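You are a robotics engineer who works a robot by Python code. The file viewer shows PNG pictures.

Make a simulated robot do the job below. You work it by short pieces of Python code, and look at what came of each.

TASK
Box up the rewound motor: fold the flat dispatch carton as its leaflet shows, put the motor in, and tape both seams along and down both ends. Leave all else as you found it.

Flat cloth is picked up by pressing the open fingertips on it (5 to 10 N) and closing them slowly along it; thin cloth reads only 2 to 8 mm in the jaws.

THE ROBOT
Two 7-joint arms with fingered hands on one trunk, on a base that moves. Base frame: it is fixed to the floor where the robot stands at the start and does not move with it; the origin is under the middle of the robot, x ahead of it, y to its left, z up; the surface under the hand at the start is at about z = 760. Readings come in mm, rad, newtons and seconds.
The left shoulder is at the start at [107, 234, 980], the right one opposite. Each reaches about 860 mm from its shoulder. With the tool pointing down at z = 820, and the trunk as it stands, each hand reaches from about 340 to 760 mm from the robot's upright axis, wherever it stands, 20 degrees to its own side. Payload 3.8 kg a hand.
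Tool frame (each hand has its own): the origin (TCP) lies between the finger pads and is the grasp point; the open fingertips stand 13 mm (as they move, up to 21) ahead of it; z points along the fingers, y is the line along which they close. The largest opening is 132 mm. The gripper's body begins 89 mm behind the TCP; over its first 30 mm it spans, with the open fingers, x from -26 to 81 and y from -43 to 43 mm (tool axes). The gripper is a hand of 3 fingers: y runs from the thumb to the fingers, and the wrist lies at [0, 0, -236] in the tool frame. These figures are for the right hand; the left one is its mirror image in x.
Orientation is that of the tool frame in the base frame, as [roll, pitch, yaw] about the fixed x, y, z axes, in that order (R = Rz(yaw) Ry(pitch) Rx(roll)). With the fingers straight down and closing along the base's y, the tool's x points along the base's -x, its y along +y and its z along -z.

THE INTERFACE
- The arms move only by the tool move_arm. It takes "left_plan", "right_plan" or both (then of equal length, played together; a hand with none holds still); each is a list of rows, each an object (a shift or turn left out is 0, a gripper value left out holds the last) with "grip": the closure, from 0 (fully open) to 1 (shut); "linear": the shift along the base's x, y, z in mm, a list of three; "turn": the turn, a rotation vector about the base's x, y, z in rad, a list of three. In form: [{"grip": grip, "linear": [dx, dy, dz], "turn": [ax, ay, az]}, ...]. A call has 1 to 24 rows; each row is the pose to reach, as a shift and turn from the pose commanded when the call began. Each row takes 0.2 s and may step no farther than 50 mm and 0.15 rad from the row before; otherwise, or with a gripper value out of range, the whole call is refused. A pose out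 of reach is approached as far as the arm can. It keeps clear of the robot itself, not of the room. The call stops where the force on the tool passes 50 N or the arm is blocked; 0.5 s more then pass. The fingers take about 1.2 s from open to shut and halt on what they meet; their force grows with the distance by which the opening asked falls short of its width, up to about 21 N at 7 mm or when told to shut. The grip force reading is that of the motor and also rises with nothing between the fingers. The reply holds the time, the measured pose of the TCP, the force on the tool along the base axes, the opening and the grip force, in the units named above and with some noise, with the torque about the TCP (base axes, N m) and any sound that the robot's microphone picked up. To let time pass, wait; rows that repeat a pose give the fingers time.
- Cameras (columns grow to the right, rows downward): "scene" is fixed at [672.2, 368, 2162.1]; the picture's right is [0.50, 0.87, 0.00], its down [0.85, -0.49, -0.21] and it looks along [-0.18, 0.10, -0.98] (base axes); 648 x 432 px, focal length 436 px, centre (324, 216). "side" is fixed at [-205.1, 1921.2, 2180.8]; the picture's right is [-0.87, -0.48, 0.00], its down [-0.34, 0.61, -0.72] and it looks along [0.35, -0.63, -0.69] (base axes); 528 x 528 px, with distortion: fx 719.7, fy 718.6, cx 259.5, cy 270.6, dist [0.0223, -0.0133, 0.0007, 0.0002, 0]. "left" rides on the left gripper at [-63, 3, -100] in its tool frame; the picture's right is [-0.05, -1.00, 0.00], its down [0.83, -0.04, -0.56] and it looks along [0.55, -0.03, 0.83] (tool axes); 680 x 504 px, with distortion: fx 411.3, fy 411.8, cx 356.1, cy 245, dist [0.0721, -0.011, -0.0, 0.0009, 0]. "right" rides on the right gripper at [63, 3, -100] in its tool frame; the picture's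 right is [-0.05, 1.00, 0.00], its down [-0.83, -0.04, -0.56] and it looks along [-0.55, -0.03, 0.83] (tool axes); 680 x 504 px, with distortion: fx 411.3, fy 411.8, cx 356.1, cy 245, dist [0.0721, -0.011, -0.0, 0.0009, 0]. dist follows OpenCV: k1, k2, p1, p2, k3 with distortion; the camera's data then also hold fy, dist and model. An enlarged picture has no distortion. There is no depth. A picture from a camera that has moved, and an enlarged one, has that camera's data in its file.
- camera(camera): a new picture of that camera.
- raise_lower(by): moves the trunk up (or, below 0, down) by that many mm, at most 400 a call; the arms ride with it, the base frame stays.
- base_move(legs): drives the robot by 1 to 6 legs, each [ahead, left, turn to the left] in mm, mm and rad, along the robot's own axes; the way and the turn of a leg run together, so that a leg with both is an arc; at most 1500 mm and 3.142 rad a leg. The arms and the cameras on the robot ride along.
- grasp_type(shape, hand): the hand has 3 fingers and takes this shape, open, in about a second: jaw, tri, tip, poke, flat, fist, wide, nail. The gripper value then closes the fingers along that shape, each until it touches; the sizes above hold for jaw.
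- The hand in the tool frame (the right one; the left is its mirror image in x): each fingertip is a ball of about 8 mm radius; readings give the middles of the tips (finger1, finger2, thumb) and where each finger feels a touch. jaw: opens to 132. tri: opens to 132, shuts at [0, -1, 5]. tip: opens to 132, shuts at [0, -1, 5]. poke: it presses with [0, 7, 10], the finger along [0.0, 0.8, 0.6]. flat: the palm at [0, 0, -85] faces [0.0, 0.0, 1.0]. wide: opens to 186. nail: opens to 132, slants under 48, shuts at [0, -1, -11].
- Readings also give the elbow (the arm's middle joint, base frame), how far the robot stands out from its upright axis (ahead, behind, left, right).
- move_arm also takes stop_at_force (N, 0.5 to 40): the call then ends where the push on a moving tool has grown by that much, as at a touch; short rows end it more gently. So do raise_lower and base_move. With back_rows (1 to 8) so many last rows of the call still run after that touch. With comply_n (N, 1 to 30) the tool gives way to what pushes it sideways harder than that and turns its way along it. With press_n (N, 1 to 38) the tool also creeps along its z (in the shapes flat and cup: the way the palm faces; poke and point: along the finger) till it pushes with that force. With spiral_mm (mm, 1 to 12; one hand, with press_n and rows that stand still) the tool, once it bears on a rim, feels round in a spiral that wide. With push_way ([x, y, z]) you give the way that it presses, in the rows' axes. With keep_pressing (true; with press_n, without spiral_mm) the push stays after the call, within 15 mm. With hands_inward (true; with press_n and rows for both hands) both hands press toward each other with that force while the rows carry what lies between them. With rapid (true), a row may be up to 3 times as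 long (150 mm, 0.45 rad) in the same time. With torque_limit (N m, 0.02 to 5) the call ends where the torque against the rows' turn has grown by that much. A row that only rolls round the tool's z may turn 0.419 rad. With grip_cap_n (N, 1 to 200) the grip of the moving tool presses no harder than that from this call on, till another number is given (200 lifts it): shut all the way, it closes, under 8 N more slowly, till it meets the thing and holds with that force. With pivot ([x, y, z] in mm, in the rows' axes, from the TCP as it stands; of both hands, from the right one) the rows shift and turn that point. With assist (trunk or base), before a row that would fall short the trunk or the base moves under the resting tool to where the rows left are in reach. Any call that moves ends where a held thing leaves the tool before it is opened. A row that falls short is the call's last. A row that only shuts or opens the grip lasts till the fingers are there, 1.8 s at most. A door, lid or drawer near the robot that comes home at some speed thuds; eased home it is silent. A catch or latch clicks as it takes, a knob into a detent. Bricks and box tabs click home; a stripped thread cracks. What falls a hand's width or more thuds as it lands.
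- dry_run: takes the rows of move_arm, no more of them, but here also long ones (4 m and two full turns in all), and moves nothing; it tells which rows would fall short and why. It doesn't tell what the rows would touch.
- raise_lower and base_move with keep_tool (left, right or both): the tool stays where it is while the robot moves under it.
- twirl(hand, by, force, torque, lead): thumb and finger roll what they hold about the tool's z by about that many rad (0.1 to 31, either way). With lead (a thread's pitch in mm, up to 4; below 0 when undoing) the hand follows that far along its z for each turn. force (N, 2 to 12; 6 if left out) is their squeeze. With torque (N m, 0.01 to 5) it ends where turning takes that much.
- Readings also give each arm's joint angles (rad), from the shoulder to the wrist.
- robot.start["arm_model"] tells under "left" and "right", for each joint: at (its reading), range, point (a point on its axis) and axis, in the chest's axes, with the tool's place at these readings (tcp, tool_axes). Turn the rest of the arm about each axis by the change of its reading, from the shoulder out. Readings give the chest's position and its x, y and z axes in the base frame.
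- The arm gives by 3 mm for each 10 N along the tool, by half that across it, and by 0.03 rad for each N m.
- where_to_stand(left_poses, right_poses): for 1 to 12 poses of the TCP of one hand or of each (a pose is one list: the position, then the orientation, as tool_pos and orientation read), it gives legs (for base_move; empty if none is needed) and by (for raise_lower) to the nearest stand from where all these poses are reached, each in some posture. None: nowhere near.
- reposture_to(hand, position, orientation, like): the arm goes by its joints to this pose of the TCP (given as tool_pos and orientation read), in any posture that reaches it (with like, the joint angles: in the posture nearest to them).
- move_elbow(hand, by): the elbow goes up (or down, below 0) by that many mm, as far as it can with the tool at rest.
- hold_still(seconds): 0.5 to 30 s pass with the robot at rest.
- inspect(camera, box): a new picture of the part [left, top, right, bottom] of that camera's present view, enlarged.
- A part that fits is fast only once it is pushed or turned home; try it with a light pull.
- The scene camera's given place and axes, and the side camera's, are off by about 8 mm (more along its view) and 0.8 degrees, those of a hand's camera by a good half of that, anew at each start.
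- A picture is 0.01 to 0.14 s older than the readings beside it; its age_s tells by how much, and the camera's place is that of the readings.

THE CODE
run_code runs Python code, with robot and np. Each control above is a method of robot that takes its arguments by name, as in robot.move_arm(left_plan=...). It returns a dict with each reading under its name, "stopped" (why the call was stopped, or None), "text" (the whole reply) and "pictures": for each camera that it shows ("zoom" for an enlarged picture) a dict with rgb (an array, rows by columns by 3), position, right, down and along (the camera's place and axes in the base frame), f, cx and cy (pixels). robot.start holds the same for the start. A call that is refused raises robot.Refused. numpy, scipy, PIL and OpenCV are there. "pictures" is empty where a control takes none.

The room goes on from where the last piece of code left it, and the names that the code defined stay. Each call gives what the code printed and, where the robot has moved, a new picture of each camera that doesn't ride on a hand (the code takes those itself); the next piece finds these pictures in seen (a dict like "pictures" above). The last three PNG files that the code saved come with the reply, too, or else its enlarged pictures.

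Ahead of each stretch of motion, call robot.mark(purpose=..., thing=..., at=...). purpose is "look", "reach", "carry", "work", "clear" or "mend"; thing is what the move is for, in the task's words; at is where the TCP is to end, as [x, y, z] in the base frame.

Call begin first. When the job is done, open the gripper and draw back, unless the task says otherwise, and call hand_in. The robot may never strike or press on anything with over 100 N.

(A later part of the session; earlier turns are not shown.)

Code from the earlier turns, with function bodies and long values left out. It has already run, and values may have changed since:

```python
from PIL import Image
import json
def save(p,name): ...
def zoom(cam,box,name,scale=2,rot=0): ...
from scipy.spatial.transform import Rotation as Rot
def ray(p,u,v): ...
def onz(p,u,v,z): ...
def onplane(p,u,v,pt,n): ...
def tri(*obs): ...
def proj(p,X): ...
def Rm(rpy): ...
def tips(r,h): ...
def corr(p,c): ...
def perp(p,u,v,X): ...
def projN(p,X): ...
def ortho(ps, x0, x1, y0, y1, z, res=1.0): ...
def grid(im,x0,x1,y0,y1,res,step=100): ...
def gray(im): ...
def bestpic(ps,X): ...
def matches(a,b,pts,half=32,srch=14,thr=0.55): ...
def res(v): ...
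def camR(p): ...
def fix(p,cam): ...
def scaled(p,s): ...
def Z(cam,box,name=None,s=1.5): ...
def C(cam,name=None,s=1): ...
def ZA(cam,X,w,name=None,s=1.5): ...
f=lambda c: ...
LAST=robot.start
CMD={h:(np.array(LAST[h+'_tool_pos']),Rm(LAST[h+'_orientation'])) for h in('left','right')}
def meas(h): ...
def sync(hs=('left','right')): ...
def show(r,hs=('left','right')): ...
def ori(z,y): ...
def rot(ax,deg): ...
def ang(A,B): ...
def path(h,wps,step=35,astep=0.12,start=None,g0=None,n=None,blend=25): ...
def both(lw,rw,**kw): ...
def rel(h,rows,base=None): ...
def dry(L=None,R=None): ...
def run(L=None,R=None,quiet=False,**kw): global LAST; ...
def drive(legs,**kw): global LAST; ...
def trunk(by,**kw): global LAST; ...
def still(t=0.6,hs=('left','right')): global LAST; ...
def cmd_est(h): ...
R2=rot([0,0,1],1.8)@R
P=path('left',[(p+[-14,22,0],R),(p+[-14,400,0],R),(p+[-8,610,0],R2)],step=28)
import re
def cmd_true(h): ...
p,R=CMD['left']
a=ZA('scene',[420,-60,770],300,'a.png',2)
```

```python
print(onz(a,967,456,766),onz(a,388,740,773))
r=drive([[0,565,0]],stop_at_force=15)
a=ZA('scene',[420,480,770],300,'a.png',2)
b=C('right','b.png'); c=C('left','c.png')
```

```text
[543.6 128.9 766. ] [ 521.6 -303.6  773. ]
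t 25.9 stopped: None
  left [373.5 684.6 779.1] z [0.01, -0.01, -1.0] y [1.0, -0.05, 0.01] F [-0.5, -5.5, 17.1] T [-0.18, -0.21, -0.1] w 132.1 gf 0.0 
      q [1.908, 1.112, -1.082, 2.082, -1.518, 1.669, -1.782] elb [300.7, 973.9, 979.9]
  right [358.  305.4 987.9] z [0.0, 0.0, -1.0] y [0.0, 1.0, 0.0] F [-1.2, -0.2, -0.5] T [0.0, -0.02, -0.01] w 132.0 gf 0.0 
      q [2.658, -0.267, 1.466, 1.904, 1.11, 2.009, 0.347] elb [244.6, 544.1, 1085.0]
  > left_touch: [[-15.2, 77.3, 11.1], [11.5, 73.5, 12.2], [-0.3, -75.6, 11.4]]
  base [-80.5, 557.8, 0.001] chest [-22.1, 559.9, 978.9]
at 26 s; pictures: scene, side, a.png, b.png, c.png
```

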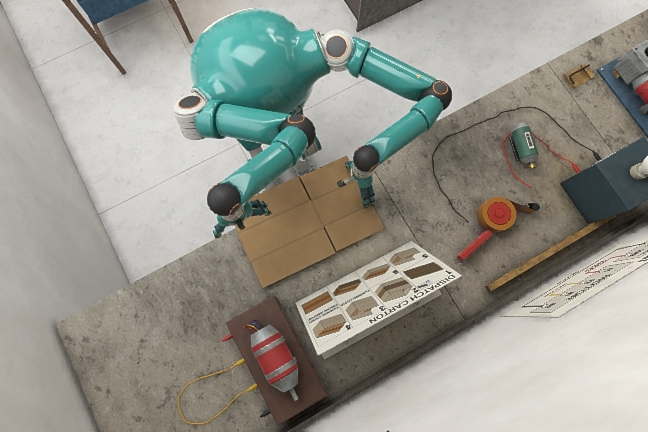

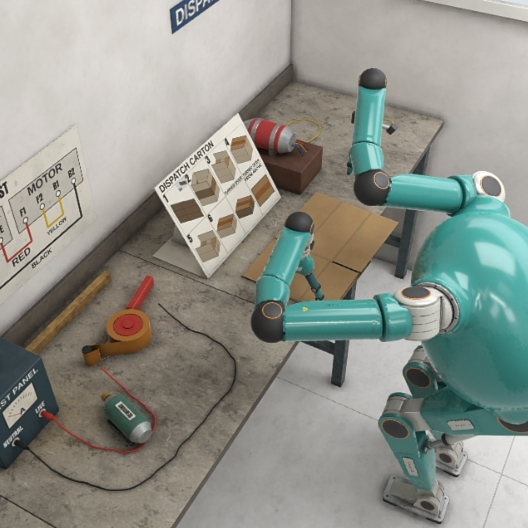

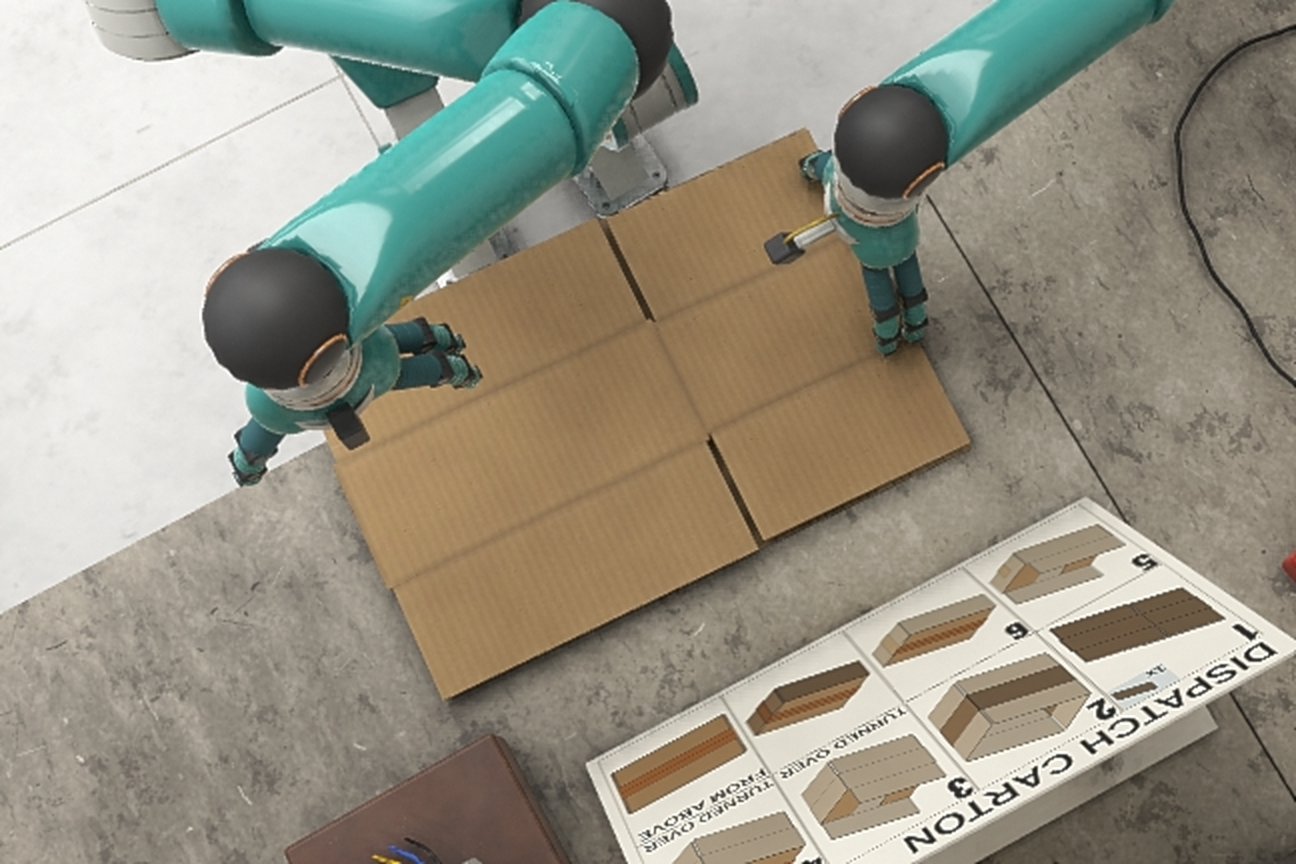

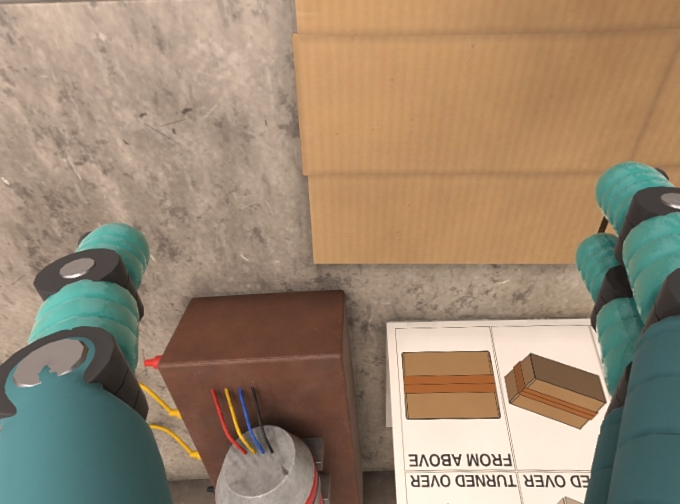

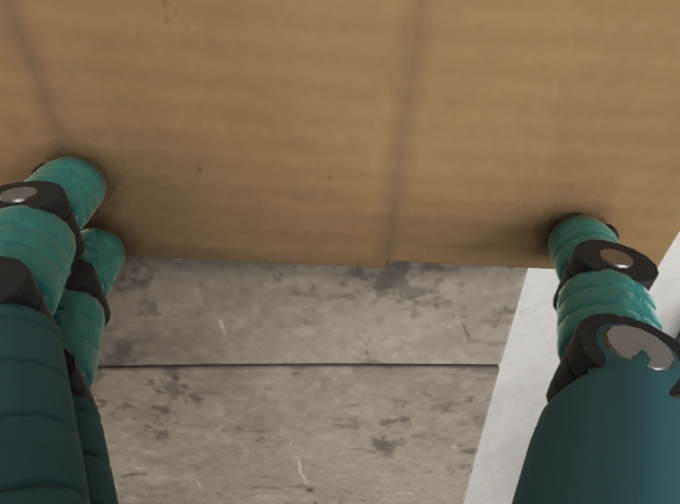

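```python
for n,(u,v,z) in dict(farL=(971,443,766),nearL=(806,128,766),farR=(447,698,773),farslot=(757,548,773),crR=(389,588,773),crR2=(334,463,773),slotin=(652,319,773),slotin2=(710,437,773)).items(): print(n,onz(a,u,v,z))
print(tri((a,447,698),(b,314,263)),tri((a,389,588),(b,303,175)),tri((a,334,463),(b,293,33)))
print(onz(c,386,266,766),onz(c,130,257,766))
AM=robot.start['arm_model']
def chest(r=None):
    r=r or LAST; return np.array(r['chest position'],float),np.array(r['chest axes'],float).T
def fk(h,q,ch=None):
    m=AM[h]; R=np.eye(3); t=np.zeros(3); pts=[];axs=[]
    for i in range(7):
        a_=np.array(m['axis'][i],float); a_/=np.linalg.norm(a_); p_=np.array(m['point'][i],float)
        pts.append(R@p_+t); axs.append(R@a_)
        Ri=Rot.from_rotvec(a_*(q[i]-m['at'][i])).as_matrix(); t=R@(p_-Ri@p_)+t; R=R@Ri
    cp,cR=ch or chest()
    TA=np.array(m['tool_axes'],float).T
    return cp+cR@(R@np.array(m['tcp'])+t), cR@R@TA, np.array(pts)@cR.T+cp, np.array(axs)@cR.T
for h in('left','right'):
    p,R,pts,axs=fk(h,LAST[h+'_joint angles']); print(h,p,meas(h)[0],round(ang(R,meas(h)[1]),3),pts[3],LAST[h+'_elbow'],pts[5],pts[6])
def ik(h,p,R,q0,ch=None,it=60,pref=None):
    q=np.array(q0,float); lim=np.array(AM[h]['range']); mid=lim.mean(1); w=(lim[:,1]-lim[:,0])/2
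    for k in range(it):
        P,Rr,pts,axs=fk(h,q,ch); e=np.r_[(p-P)/300,Rot.from_matrix(R@Rr.T).as_rotvec()]
        J=np.vstack([np.cross(axs,P-pts).T/300,axs.T]); Ji=J.T@np.linalg.inv(J@J.T+1e-4*np.eye(6))
        x=(q-mid)/w; g=-0.15*x**5/w
        dq=Ji@e+(np.eye(7)-Ji@J)@g*(k<it-8); dq*=min(1,0.3/np.abs(dq).max()); q=np.clip(q+dq,lim[:,0]+.02,lim[:,1]-.02)
    P,Rr,pts,axs=fk(h,q,ch); return q,np.linalg.norm(P-p),ang(Rr,R),pts
def track(h,rows,q0=None,ch=None,every=3,pr=True):
    q=np.array(q0 if q0 is not None else LAST[h+'_joint angles'])
    for i,(p,R,g) in enumerate(rows):
        q,e,ea,pts=ik(h,np.array(p,float),R,q,ch,it=16)
        if pr and (i%every==0 or i==len(rows)-1): print(h[0],i,np.array(p).round(),np.round(q,2).tolist(),'err',round(e),round(ea,2),'elb',pts[3].round(),'wr',pts[5].round())
    return q
```

```text
farL [542.1 687.7 766. ]
nearL [264.1 703.3 766. ]
farR [520.  256.1 773. ]
farslot [533.8 506.7 773. ]
crR [428.4 255.7 773. ]
crR2 [325.5 262.3 773. ]
slotin [342.8 522.9 773. ]
slotin2 [443.9 517.  773. ]
(array([520.1, 254.4, 776.6]), [2.0, 2.0]) (array([429.3, 255.1, 779. ]), [1.1, 1.1]) (array([327.4, 262.2, 781.7]), [0.8, 0.8])
[354.8 702.8 766. ] [441.6 698.7 766. ]
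left [373.1 684.3 778.3] [373.5 684.6 779.1] 0.001 [295.4 973.2 981.5] [300.7, 973.9, 979.9] [ 371.9  685.9 1014.7] [372.2 685.6 959.7]
right [357.8 306.  988.6] [358.  305.4 987.9] 0.001 [ 243.6  545.3 1086.8] [244.6, 544.1, 1085.0] [ 357.7  305.8 1225. ] [ 357.7  305.9 1170. ]
at 26 s; pictures: none, as the robot has not moved
```

```python
def setcmd(hs=('left','right')):
    for h in hs: CMD[h]=(cmd_true(h),cmd_est(h)[1])
setcmd(); print(CMD['left'][0],CMD['right'][0])
u_=np.array([0.048,0.999,0]); u_/=np.linalg.norm(u_); v_=np.array([u_[1],-u_[0],0]); Zv=np.array([0,0,1.])
A0=np.array([399,700,760.]); C0=np.array([378,259,760.])
FT=np.array([0,74.4,4.8])   # middle of the two fingertips, open jaw
R0=ori([0,0,-1],u_)
def Lpose(al,tip):  # tilt al from vertical, pointing to -u
    R=rot(v_,-al)@R0; return tip-R@FT,R
def Rpose(la,tip):  # lean la to the left
    R=rot(v_,-la)@R0; return tip-R@FT,R
print(Lpose(90,A0)[1][:,2])
pL,RL=Lpose(18,A0+u_*16+Zv*35); pR,RR=Rpose(5,C0-u_*18+Zv*35)
p,R=CMD['left']
PL,PR=both([(p+[0,-3,28],R),(pL+[0,0,8],rot([0,0,1],-35)@RL),(pL,RL)],[(pR,RR)])
print(len(PL)); dry(PL,PR)
ql=track('left',PL,every=6); qr=track('right',PR,every=6)
def Cpt(th,A=None):
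    A=A0 if A is None else A; t=np.radians(th); return A-u_*(261.5+180*np.cos(t))+Zv*(3+180*np.sin(t))
ths=np.linspace(3,90,13)
ql=track('left',[(*Lpose(min(88,t+15),A0+u_*10+Zv*9),0) for t in ths],ql,every=4)
qr=track('right',[(*Rpose(5+t/6,Cpt(t)-u_*8),0) for t in ths],qr,every=4)
print('wall press right')
ctr=A0-u_*130+Zv*92
RW=rot(v_,90)@R0; st_=Rpose(20,Cpt(90)-u_*8)
qr=track('right',path('right',[(ctr-u_*145,RW)],start=st_),qr,every=5)
for sg in (1,-1):
    print('roll',sg)
    track('right',[(ctr-u_*145+Zv*k*8,rot(u_,sg*k*10)@RW,0) for k in range(10)],qr,every=9)
    track('left',[(ctr+u_*145+Zv*k*8,rot(u_,sg*k*10)@rot(v_,-90)@R0,0) for k in range(10)],ql,every=9)
```

```text
[373.9 684.  779.1] [359.  306.2 989.1]
[-0. -1. -0.]
15
DRY: every row is in reach
left fingertips at the last pose, as now bent (base frame): [[412.0, 715.0, 795.0], [388.0, 716.0, 794.0], [393.0, 574.0, 841.0]]
right fingertips at the last pose, as now bent (base frame): [[365.0, 241.0, 795.0], [389.0, 240.0, 795.0], [370.0, 92.0, 809.0]]
l 0 [374. 680. 808.] [2.02, 1.12, -1.12, 2.05, -1.43, 1.67, -1.77] err 0 0.0 elb [ 297.  968. 1008.] wr [ 376.  681. 1044.]
l 6 [390. 657. 824.] [2.16, 1.14, -1.31, 1.85, -1.18, 1.51, -1.31] err 0 0.0 elb [ 296.  962. 1040.] wr [ 428.  694. 1054.]
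l 12 [396. 647. 826.] [2.17, 1.22, -1.34, 1.92, -1.18, 1.32, -0.68] err 0 0.0 elb [ 280.  983. 1046.] wr [ 416.  717. 1050.]
l 14 [396. 647. 823.] [2.17, 1.25, -1.34, 1.99, -1.25, 1.26, -0.41] err 0 0.0 elb [ 274.  991. 1047.] wr [ 400.  720. 1047.]
r 0 [360. 297. 977.] [2.67, -0.26, 1.52, 1.92, 1.11, 1.95, 0.35] err 0 0.0 elb [ 243.  545. 1090.] wr [ 360.  298. 1213.]
r 6 [366. 241. 904.] [2.6, -0.2, 1.67, 2.02, 1.2, 1.72, 0.28] err 0 0.0 elb [ 266.  525. 1075.] wr [ 366.  251. 1140.]
r 12 [372. 186. 831.] [2.47, -0.1, 1.77, 2.03, 1.35, 1.55, 0.2] err 0 0.0 elb [ 298.  492. 1043.] wr [ 372.  204. 1066.]
r 14 [374. 167. 806.] [2.42, -0.07, 1.8, 2.02, 1.41, 1.51, 0.18] err 0 0.0 elb [ 307.  479. 1030.] wr [ 375.  188. 1042.]
l 0 [396. 641. 797.] [2.12, 1.23, -1.36, 2.0, -1.31, 1.22, -0.39] err 0 0.0 elb [ 280.  988. 1034.] wr [ 400.  714. 1021.]
l 4 [397. 663. 827.] [1.78, 1.5, -1.13, 2.01, -0.89, 0.91, -0.9] err 0 0.0 elb [ 209. 1060. 1004.] wr [406. 835. 988.]
l 8 [399. 697. 842.] [1.31, 1.54, -0.88, 1.87, -0.22, 0.91, -1.64] err 0 0.0 elb [ 166. 1087.  961.] wr [410. 926. 899.]
l 12 [400. 712. 844.] [1.13, 1.47, -0.77, 1.78, -0.05, 1.02, -1.83] err 0 0.0 elb [ 158. 1088.  927.] wr [411. 948. 852.]
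r 0 [374. 178. 784.] [2.39, -0.11, 1.84, 2.05, 1.46, 1.48, 0.19] err 0 0.0 elb [ 303.  491. 1016.] wr [ 375.  200. 1020.]
r 4 [375. 206. 876.] [2.52, -0.21, 1.68, 2.02, 1.25, 1.58, 0.3] err 0 0.0 elb [ 275.  523. 1049.] wr [ 377.  248. 1109.]
r 8 [378. 273. 945.] [2.57, -0.37, 1.52, 1.93, 1.12, 1.73, 0.47] err 0 0.0 elb [ 236.  565. 1049.] wr [ 381.  335. 1173.]
r 12 [383. 363. 973.] [2.37, -0.38, 1.13, 1.81, 1.15, 1.99, 0.61] err 57 0.13 elb [ 249.  560. 1004.] wr [ 389.  391. 1207.]
wall press right
r 0 [383. 367. 965.] [2.47, -0.38, 1.29, 1.84, 1.18, 1.99, 0.62] err 48 0.11 elb [ 242.  564. 1028.] wr [ 386.  371. 1205.]
r 5 [384. 386. 928.] [2.83, -0.27, 1.93, 1.98, 1.34, 1.95, 0.57] err 0 0.0 elb [ 220.  552. 1119.] wr [ 380.  301. 1148.]
r 10 [385. 406. 890.] [2.86, 0.13, 2.36, 2.04, 1.46, 1.95, 0.34] err 0 0.0 elb [ 268.  450. 1166.] wr [ 375.  211. 1023.]
r 15 [386. 425. 852.] [2.6, 0.47, 2.55, 1.94, 1.5, 1.99, 0.1] err 75 0.32 elb [ 324.  335. 1112.] wr [359. 132. 894.]
roll 1
r 0 [386. 425. 852.] [2.6, 0.47, 2.55, 1.94, 1.5, 1.99, 0.1] err 75 0.32 elb [ 324.  335. 1112.] wr [359. 132. 894.]
r 9 [386. 425. 924.] [2.81, 0.51, 2.55, 2.0, 1.45, 1.99, 1.8] err 57 0.24 elb [ 290.  332. 1175.] wr [357. 145. 951.]
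l 0 [400. 715. 852.] [1.11, 1.47, -0.75, 1.77, -0.02, 1.04, -1.84] err 0 0.0 elb [ 156. 1089.  925.] wr [411. 951. 852.]
l 9 [400. 715. 924.] [1.43, 1.64, -1.0, 1.85, 0.17, 1.03, -0.27] err 0 0.0 elb [ 156. 1091.  992.] wr [411. 951. 924.]
roll -1
r 0 [386. 425. 852.] [2.6, 0.47, 2.55, 1.94, 1.5, 1.99, 0.1] err 75 0.32 elb [ 324.  335. 1112.] wr [359. 132. 894.]
r 9 [386. 425. 924.] [2.81, 0.51, 2.55, 2.0, 1.45, 1.99, -1.34] err 57 0.24 elb [ 290.  332. 1175.] wr [357. 145. 951.]
l 0 [400. 715. 852.] [1.11, 1.47, -0.75, 1.77, -0.02, 1.04, -1.84] err 0 0.0 elb [ 156. 1089.  925.] wr [411. 951. 852.]
l 9 [400. 715. 924.] [0.9, 1.12, -0.01, 1.82, -0.59, 1.17, -2.73] err 0 0.0 elb [ 150. 1058.  825.] wr [411. 951. 924.]
at 26 s; pictures: scene, side
```

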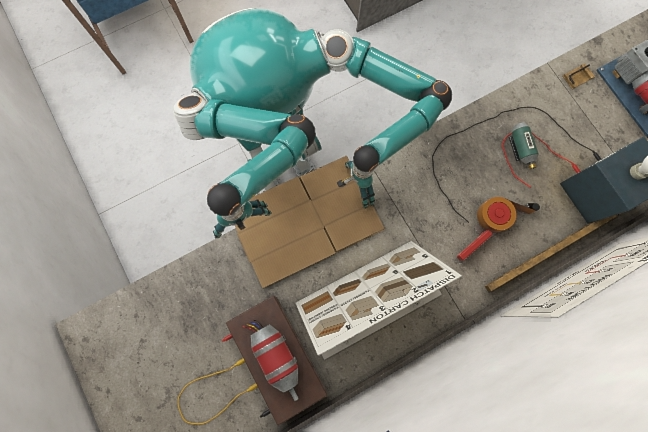

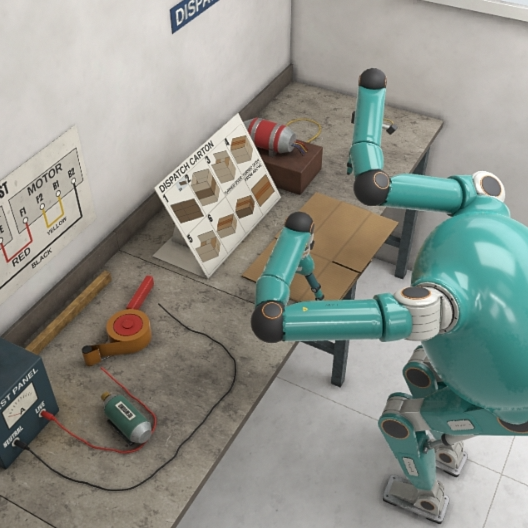

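```python
TT=np.array([0,-75.2,4.2])
R0r=ori([0,0,-1],-u_)
def Rpose(la,tip):
    R=rot(v_,-la)@R0r; return tip-R@TT,R
pR,RR=Rpose(4,C0-u_*22+Zv*95)
qn,e,ea,pts=ik('right',pR,RR,[2.0,1.0,-1.0,1.95,-1.4,1.7,-0.2]); print(pR,np.round(qn,2).tolist(),e,ea,pts[3])
q0=np.array(LAST['right_joint angles'])
for t in np.linspace(0,1,7):
    P,R,pts,_=fk('right',q0+(qn-q0)*t); print(round(t,2),P,np.round(R[:,2],2).tolist(),pts[3],pts[5])
qr=track('right',[(*Rpose(4+t/7,Cpt(t)-u_*8),0) for t in ths],qn,every=4)
RW=rot(v_,90)@R0r
qr=track('right',path('right',[(ctr-u_*145,RW)],start=Rpose(17,Cpt(90)-u_*8)),qr,every=5)
track('right',[(ctr-u_*145+Zv*k*8,rot(u_,k*10)@RW,0) for k in range(10)],qr,every=9)
```

```text
[373.4 162.4 864.4] [1.83, 1.82, -0.98, 1.94, -1.33, 1.73, -0.89] 2.5421149729252077e-13 3.4554627020695445e-16 [ 120.9   25.9 1056.1]
0.0 [357.8 306.  988.6] [0.0, 0.0, -1.0] [ 243.6  545.3 1086.8] [ 357.7  305.8 1225. ]
0.17 [ 224.2  178.  1059.8] [-0.25, -0.18, -0.95] [ 304.7  449.9 1095.1] [ 282.4  220.  1285. ]
0.33 [  82.3  202.1 1130.8] [-0.56, -0.04, -0.83] [ 332.9  343.5 1084.9] [ 214.7  212.4 1326.4]
0.5 [  59.6  333.5 1169. ] [-0.62, 0.32, -0.72] [ 325.5  238.2 1066.6] [ 205.   258.4 1339.6]
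0.67 [ 182.   430.  1126.4] [-0.34, 0.56, -0.76] [ 284.1  144.1 1050.2] [ 262.2  298.3 1305.5]
0.83 [ 337.4  371.1 1001.5] [-0.02, 0.4, -0.92] [ 213.2   70.2 1044.6] [ 342.5  276.7 1218.2]
1.0 [373.4 162.4 864.4] [-0.0, -0.07, -1.0] [ 120.9   25.9 1056.1] [ 374.2  178.9 1100.3]
r 0 [374. 177. 782.] [1.7, 1.78, -1.08, 2.03, -1.44, 1.53, -0.82] err 0 0.0 elb [ 130.   25. 1040.] wr [ 375.  195. 1018.]
r 4 [375. 205. 874.] [1.98, 1.69, -1.06, 2.01, -1.36, 1.84, -0.7] err 0 0.0 elb [ 160.   41. 1054.] wr [ 377.  240. 1107.]
r 8 [378. 271. 941.] [2.39, 1.47, -1.29, 1.94, -1.25, 1.98, -0.51] err 0 0.0 elb [ 214.   87. 1095.] wr [ 381.  323. 1172.]
r 12 [383. 360. 969.] [2.64, 1.19, -1.51, 1.82, -1.14, 1.96, -0.35] err 0 0.0 elb [ 255.  164. 1147.] wr [ 386.  429. 1195.]
r 0 [383. 364. 962.] [2.61, 1.25, -1.48, 1.85, -1.12, 1.88, -0.37] err 0 0.0 elb [ 247.  147. 1139.] wr [ 385.  407. 1194.]
r 5 [384. 385. 925.] [2.27, 1.56, -1.25, 1.98, -0.99, 1.41, -0.54] err 0 0.0 elb [ 194.   67. 1078.] wr [ 379.  292. 1143.]
r 10 [385. 405. 889.] [1.81, 1.76, -1.17, 2.05, -0.51, 0.87, -1.15] err 0 0.0 elb [ 137.   28. 1042.] wr [ 375.  208. 1019.]
r 15 [386. 425. 852.] [1.31, 1.6, -1.08, 1.95, 0.24, 0.86, -2.1] err 0 0.0 elb [152.  27. 969.] wr [374. 189. 852.]
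r 0 [386. 425. 852.] [1.29, 1.6, -1.06, 1.95, 0.24, 0.86, -2.09] err 0 0.0 elb [152.  26. 967.] wr [374. 189. 852.]
r 9 [386. 425. 924.] [1.57, 1.72, -1.2, 2.02, 0.32, 0.85, -0.42] err 0 0.0 elb [ 142.   25. 1015.] wr [374. 189. 924.]
at 26 s; pictures: none, as the robot has not moved
```

```python
def rpy(R): return [float(x) for x in Rot.from_matrix(R).as_euler('xyz')]
def repost(h,p,R,like=None):
    global LAST
    kw=dict(hand=h,position=[float(x) for x in p],orientation=rpy(R))
    if like is not None: kw['like']=[float(x) for x in like]
    r=robot.reposture_to(**kw); LAST=r; CMD[h]=(np.array(p,float),R) if not r['stopped'] else meas(h); show(r); return r
robot.mark(purpose='reach',thing='right fold of the flat carton',at=[374,177,784])
try: r=repost('right',pR,RR,[1.9,1.5,-1.05,1.95,-1.38,1.7,-0.6])
except robot.Refused as e: print('refused',e)
```

```text
t 32.9 stopped: None
  left [373.6 683.7 780.5] z [0.0, -0.01, -1.0] y [1.0, -0.05, 0.0] F [-0.7, 0.3, 5.2] T [-0.07, 0.1, 0.02] w 131.4 gf 0.0 
      q [1.909, 1.112, -1.079, 2.08, -1.513, 1.672, -1.78] elb [299.4, 972.6, 981.9]
  right [373.7 162.9 864.7] z [-0.0, -0.06, -1.0] y [-0.05, -1.0, 0.06] F [-0.5, 0.3, 0.0] T [-0.02, 0.01, 0.0] w 132.1 gf 0.0 
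      q [1.761, 1.817, -0.906, 1.943, -1.325, 1.738, -0.894] elb [121.9, 23.1, 1054.9]
  > left_touch: [[-11.7, 74.4, 12.0], -, [0.1, -73.2, 12.5]]
at 33 s; pictures: scene, side
```

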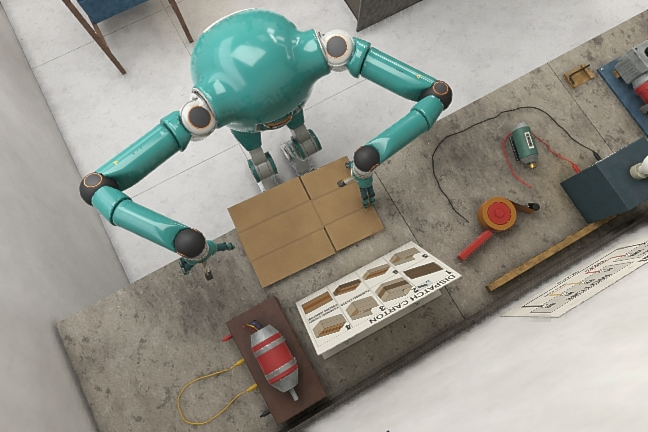

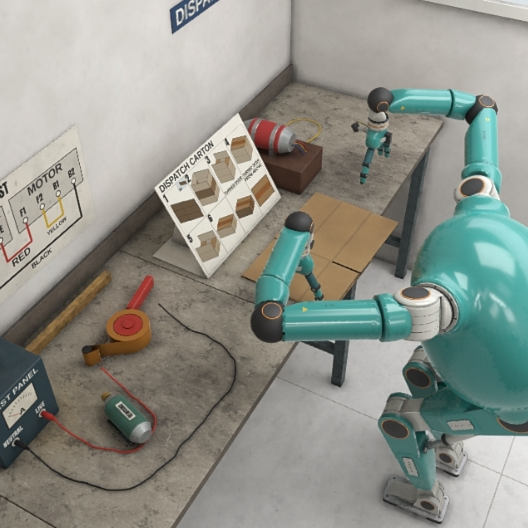

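```python
robot.mark(purpose='reach',thing='both folds of the flat carton',at=[396,641,797])
setcmd(['left']); print(CMD['left'][0])
pL,RL=Lpose(18,A0+u_*16+Zv*26); pR,RR=Rpose(4,C0-u_*20+Zv*26)
p,R=CMD['left']
PL,PR=both([(p+[0,-3,28],R),(pL+[0,0,14],rot([0,0,1],-35)@RL),(pL,RL)],[(pR,RR)],astep=0.14)
r=run(PL,PR)
a=ZA('scene',[400,480,770],260,'a.png',2)
b=C('right','b.png',1.5); c=C('left','c.png',1.5)
```

```text
[373.7 684.  779. ]
t 35.8 stopped: None
  left [396.3 647.1 813.2] z [-0.01, -0.31, -0.95] y [0.04, 0.95, -0.31] F [0.4, -0.5, -0.1] T [0.02, 0.03, 0.02] w 131.6 gf 0.0 
      q [1.923, 1.196, -1.056, 2.002, -1.361, 1.401, -0.356] elb [280.2, 990.3, 998.9]
  right [374.5 163.7 795.6] z [-0.0, -0.07, -1.0] y [-0.05, -1.0, 0.07] F [-0.2, 0.2, -0.2] T [0.0, -0.01, 0.02] w 132.1 gf 0.2 
      q [1.623, 1.819, -0.97, 2.011, -1.414, 1.545, -0.869] elb [121.2, 21.0, 1046.0]
  > left joints allow a turn about the tool's z of: [2.618, -3.316]
  > right joints allow a turn about the tool's z of: [3.84, -2.094]
at 36 s; pictures: scene, side, a.png, b.png, c.png
```

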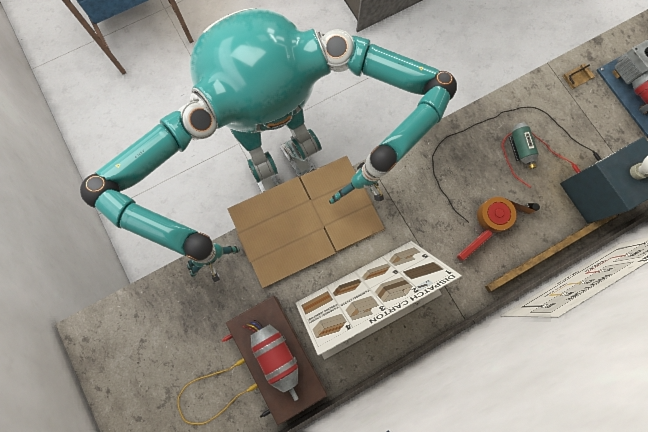

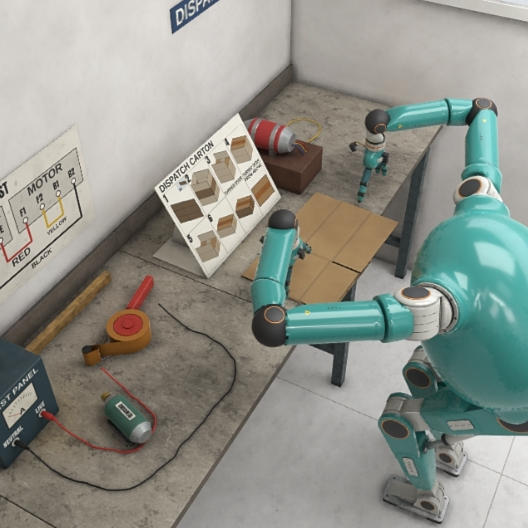

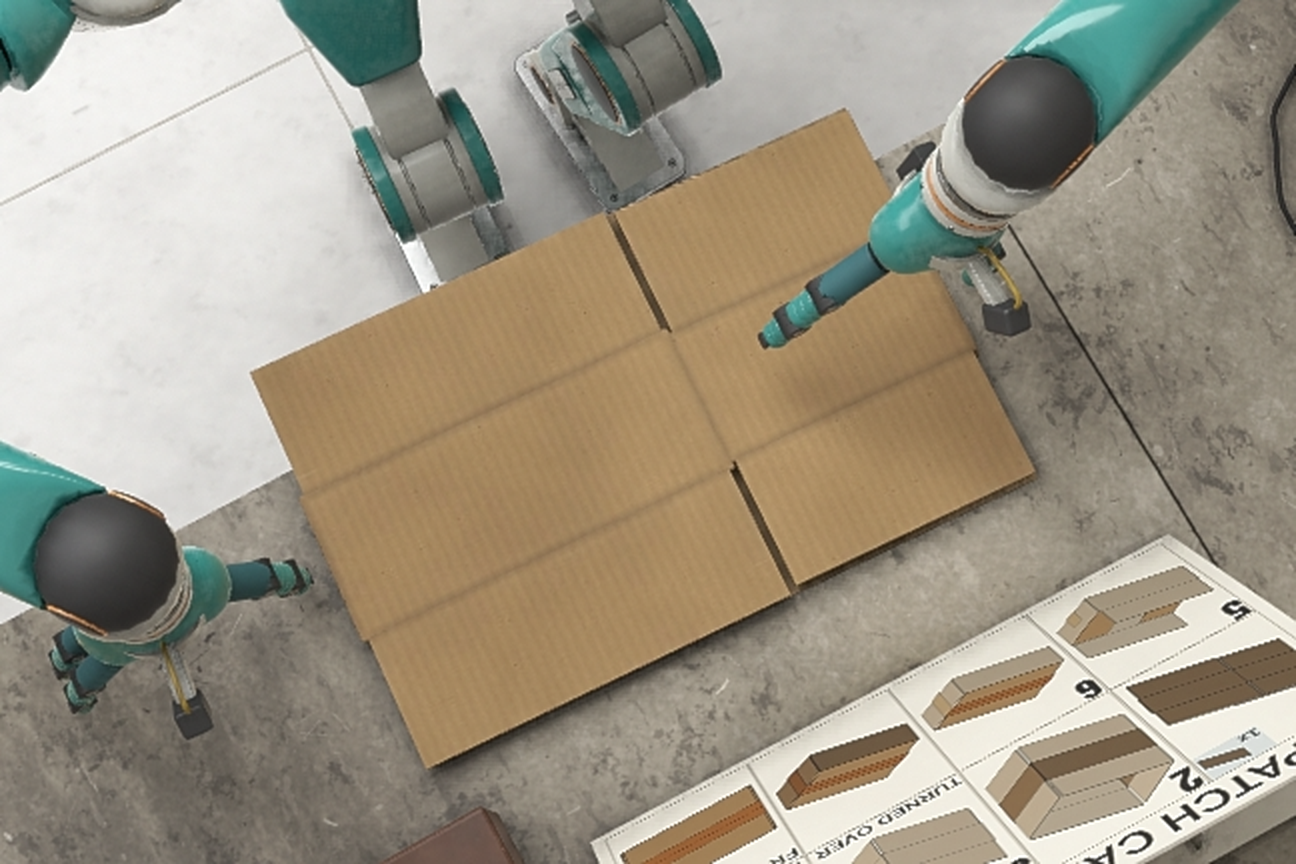

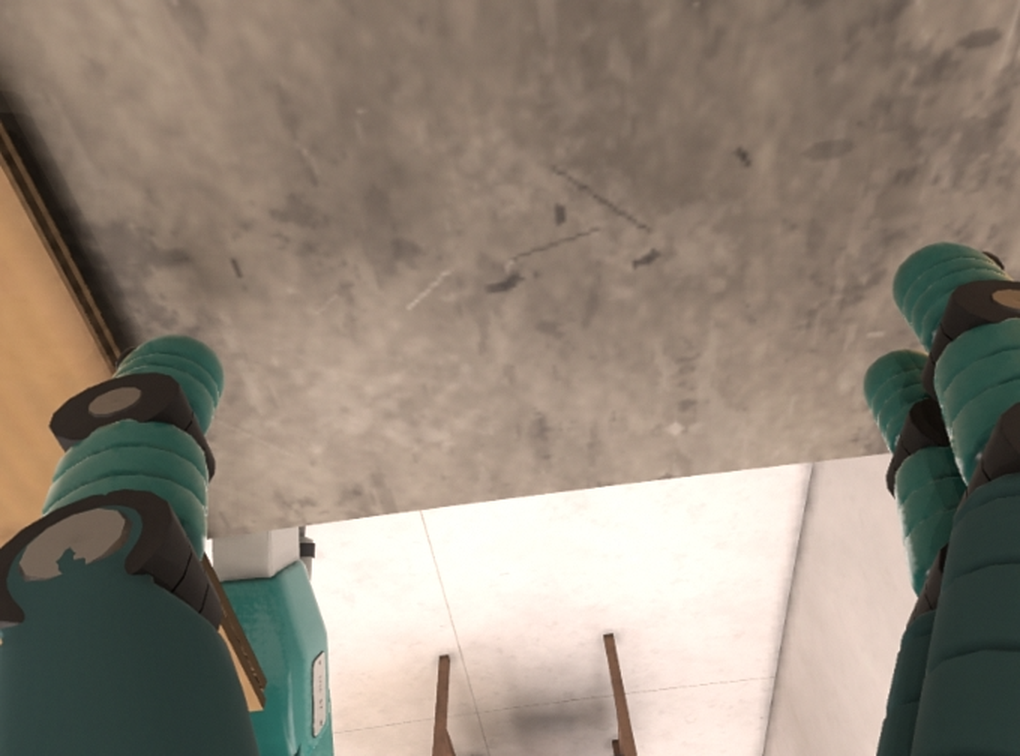

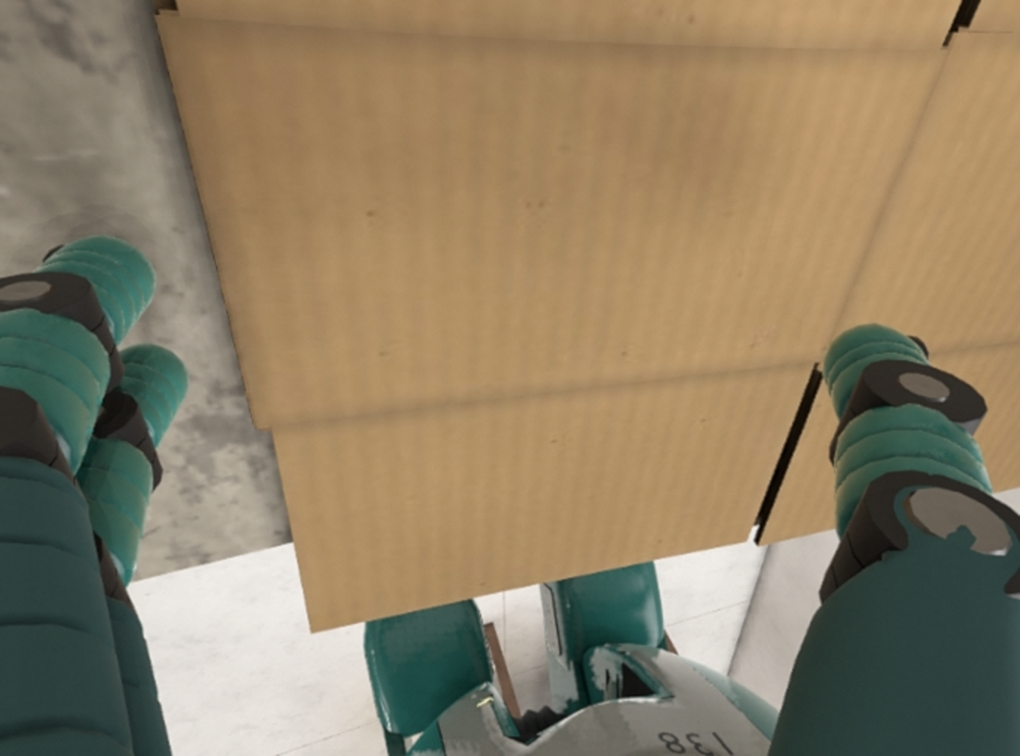

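```python
print('A',onz(c,157,13,766),onz(c,257,429,766),onz(a,977,350,766))
print('D',tri((a,733,462),(c,946,46)),tri((a,668,329),(c,818,366)))
print('C',onz(a,364,641,774),onz(a,301,497,774),'corner',tri((a,250,372),(b,262,711)))
print('thumb',tips(LAST,'right')[2],proj(a,tips(LAST,'right')[2]),proj(b,tips(LAST,'right')[2]))
for uv in [(0,112),(0,135),(0,160),(113,375),(120,360)]: print(uv,onplane(b,*uv,C0,u_))
for z in (760,): print('marks',onz(b,553,168,z),onz(b,648,228,z),onz(b,515,258,z))
o1=ortho([a],300,520,80,300,760,0.4); o2=ortho([b],300,520,80,300,760,0.4)
Image.fromarray(np.hstack([grid(o1,300,520,80,300,0.4,50),grid(o2,300,520,80,300,0.4,50)])).save('a.png')
```

```text
A [451.8 693.4 766. ] [356.  699.8 766. ] [452.6 695.8 766. ]
D (array([441.4, 516.8, 776. ]), [0.6, 0.6]) (array([344.3, 522.4, 775.9]), [0.8, 0.8])
C [429.4 255.2 774. ] [326.8 262.  774. ] corner (array([238.8, 271.9, 777.4]), [1.9, 1.9])
thumb [378.3 238.5 786. ] [300.9 581.4] [190.7 363.4]
(0, 112) [424.4 256.8 772.2]
(0, 135) [421.3 256.9 774.9]
(0, 160) [417.8 257.1 777.9]
(113, 375) [373.8 259.2 778.8]
(120, 360) [375.  259.1 774.8]
marks [401.1 160.7 760. ] [384.7 139.8 760. ] [381.5 171.4 760. ]
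at 36 s; pictures: a.png
```

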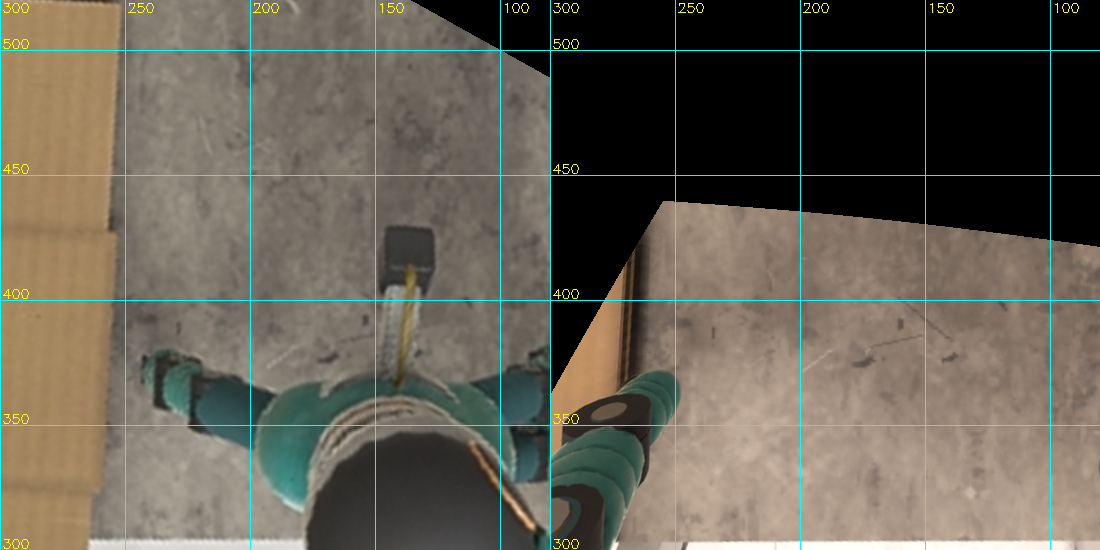

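```python
A0=np.array([403,698,760.]); C0=np.array([378,258.6,760.]); u_=(A0-C0)/np.linalg.norm(A0-C0); v_=np.array([u_[1],-u_[0],0]); R0=ori([0,0,-1],u_); R0r=ori([0,0,-1],-u_)
PL,PR=both([Lpose(18,A0+u_*10+Zv*9.3)],[Rpose(4,C0-u_*12+Zv*10.5)],step=9)
r=run(PL,PR,quiet=True)
robot.mark(purpose='work',thing='open the flat carton into a sleeve',at=[383,360,969])
r=run(R=path('right',[Rpose(4,C0+u_*12+Zv*11.5)],step=3),stop_at_force=5)
r=still(0.5); print(tips(r,'left'),tips(r,'right'))
b=C('right','b.png'); c=C('left','c.png')
```

```text
t 39.0 stopped: stopped in row 8 (right hand): the force on the tool changed by as much as was asked; the commanded pose now lies on the row's line, as far along as the tool got
  right [373.  184.6 781.2] z [-0.01, -0.08, -1.0] y [-0.06, -1.0, 0.08] F [0.3, -5.1, 0.5] T [-0.01, -0.01, 0.03] w 132.1 gf 0.1 
      q [1.614, 1.758, -0.969, 2.051, -1.456, 1.553, -0.77] elb [137.5, 25.3, 1033.3]
  > left_touch: [[-10.8, 70.9, 8.7], [11.5, 70.4, 8.7], -]
  > right_touch: [-, -, [0.1, -83.2, 3.9]]
  > right joints allow a turn about the tool's z of: [3.665, -2.094]
  > stopped in row 8 (right hand): the force on the tool changed by as much as was asked; the commanded pose now lies on the row's line, as far along as the tool got
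t 39.5 stopped: None
  left [399.5 643.  797.1] z [-0.02, -0.3, -0.95] y [0.05, 0.95, -0.3] F [0.3, 4.9, 0.9] T [0.18, 0.0, -0.03] w 131.8 gf 0.0 
      q [1.908, 1.164, -1.077, 1.988, -1.4, 1.395, -0.361] elb [287.4, 988.4, 987.1]
  right [373.3 184.4 781.1] z [-0.01, -0.08, -1.0] y [-0.06, -1.0, 0.08] F [-0.9, -6.3, -0.6] T [-0.1, -0.01, 0.02] w 131.1 gf 0.1 
      q [1.614, 1.756, -0.969, 2.049, -1.457, 1.553, -0.77] elb [137.5, 25.3, 1033.3]
  > left_mean force: [0.39, 5.03, 0.57]
  > left_touch: [[-10.9, 70.0, 9.0], [11.7, 69.9, 8.9], -]
  > right_mean force: [-0.3, -4.79, -0.64]
  > right_touch: [-, -, [0.0, -83.4, 4.1]]
[[415.  712.6 769.9]
 [391.8 713.2 769.6]
 [395.8 570.4 815.2]] [[380.7 110.  781.9]
 [357.1 110.9 782.2]
 [377.9 257.8 771.4]]
at 40 s; pictures: scene, side, b.png, c.png
```

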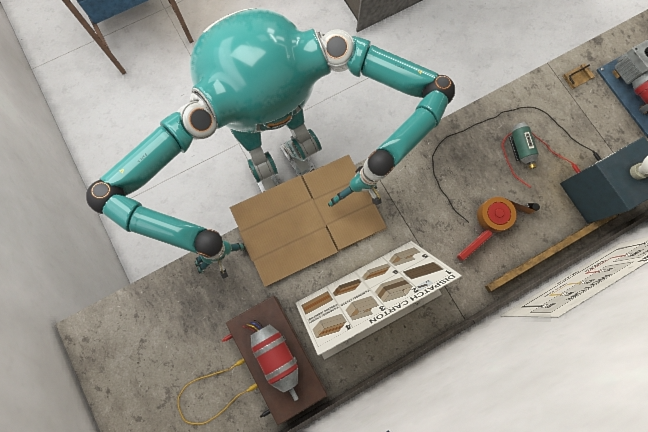

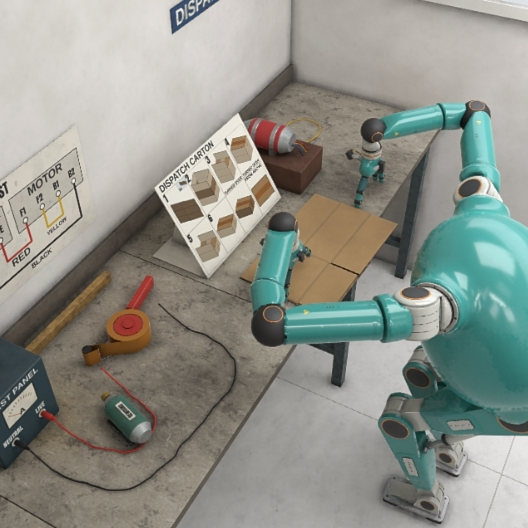

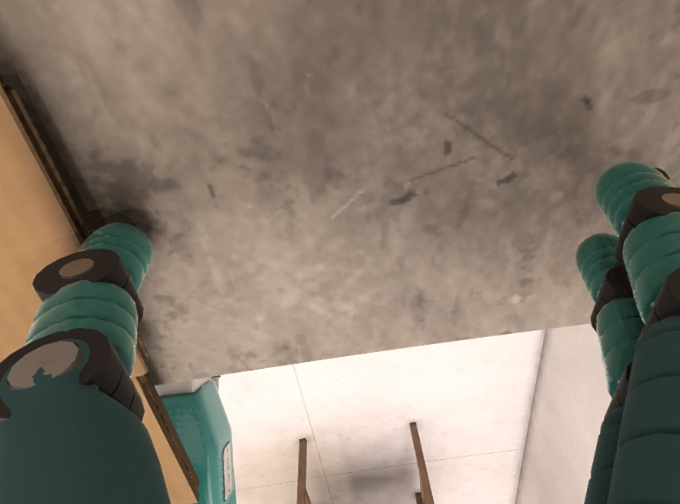

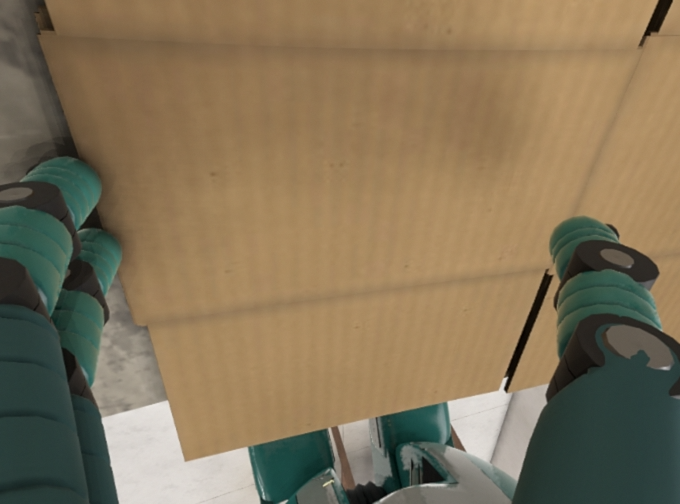

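```python
setcmd(['right']); print(CMD['right'][0],meas('right')[0])
tipR0=CMD['right'][0]+CMD['right'][1]@TT
def arcR(th,pre=0,dz=0): return tipR0+Cpt(th)-Cpt(3.5)+u_*pre+Zv*dz
def rowsq(t0,t1,n,pre0,pre1,dz0=0,dz1=0):
    L=[];R=[]
    for k in range(1,n+1):
        f=k/n; t=t0+(t1-t0)*f
        L.append((*Lpose(min(88,t+15),A0+u_*10+Zv*(9.3+1.5*t/90)),0)); R.append((*Rpose(3.5+t/7,arcR(t,pre0+(pre1-pre0)*f,dz0+(dz1-dz0)*f)),0))
    return L,R
PL,PR=rowsq(3.5,22,7,0,3)
r=run(PL+[PL[-1]]*2,PR+[PR[-1]]*2)
print(tips(r,'left'),tips(r,'right'))
a=ZA('side',[380,480,800],170,'a.png',2); b=C('right','b.png'); c=C('left','c.png')
```

```text
[374.  187.5 780.3] [373.3 184.4 781.1]
t 41.8 stopped: None
  left [401.1 656.  820.2] z [-0.02, -0.58, -0.82] y [0.05, 0.82, -0.58] F [0.8, 7.9, 6.0] T [0.8, -0.02, -0.01] w 131.7 gf 0.1 
      q [1.709, 1.344, -0.909, 2.004, -1.197, 1.169, -0.602] elb [240.2, 1038.3, 973.7]
  right [374.1 198.6 840.4] z [-0.01, -0.11, -0.99] y [-0.06, -0.99, 0.11] F [-0.8, -12.1, 0.7] T [-0.1, 0.0, 0.01] w 131.8 gf 0.1 
      q [1.733, 1.705, -0.887, 2.03, -1.401, 1.759, -0.716] elb [150.3, 34.5, 1037.1]
  > left_mean force: [-0.28, 8.3, 6.35]
  > left_touch: [[-10.4, 78.1, 11.1], [12.7, 77.7, 11.5], -]
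  > right_mean force: [-0.51, -11.37, 1.14]
  > right_touch: [-, -, [-0.4, -82.5, 4.8]]
  > left joints allow a turn about the tool's z of: [2.443, -3.84]
  > right joints allow a turn about the tool's z of: [3.665, -2.269]
[[417.3 713.3 773.9]
 [392.1 713.7 772.4]
 [397.6 592.4 859.7]] [[381.8 124.3 843.7]
 [358.2 125.1 844.1]
 [379.2 270.7 826.4]]
at 42 s; pictures: scene, side, a.png, b.png, c.png
```

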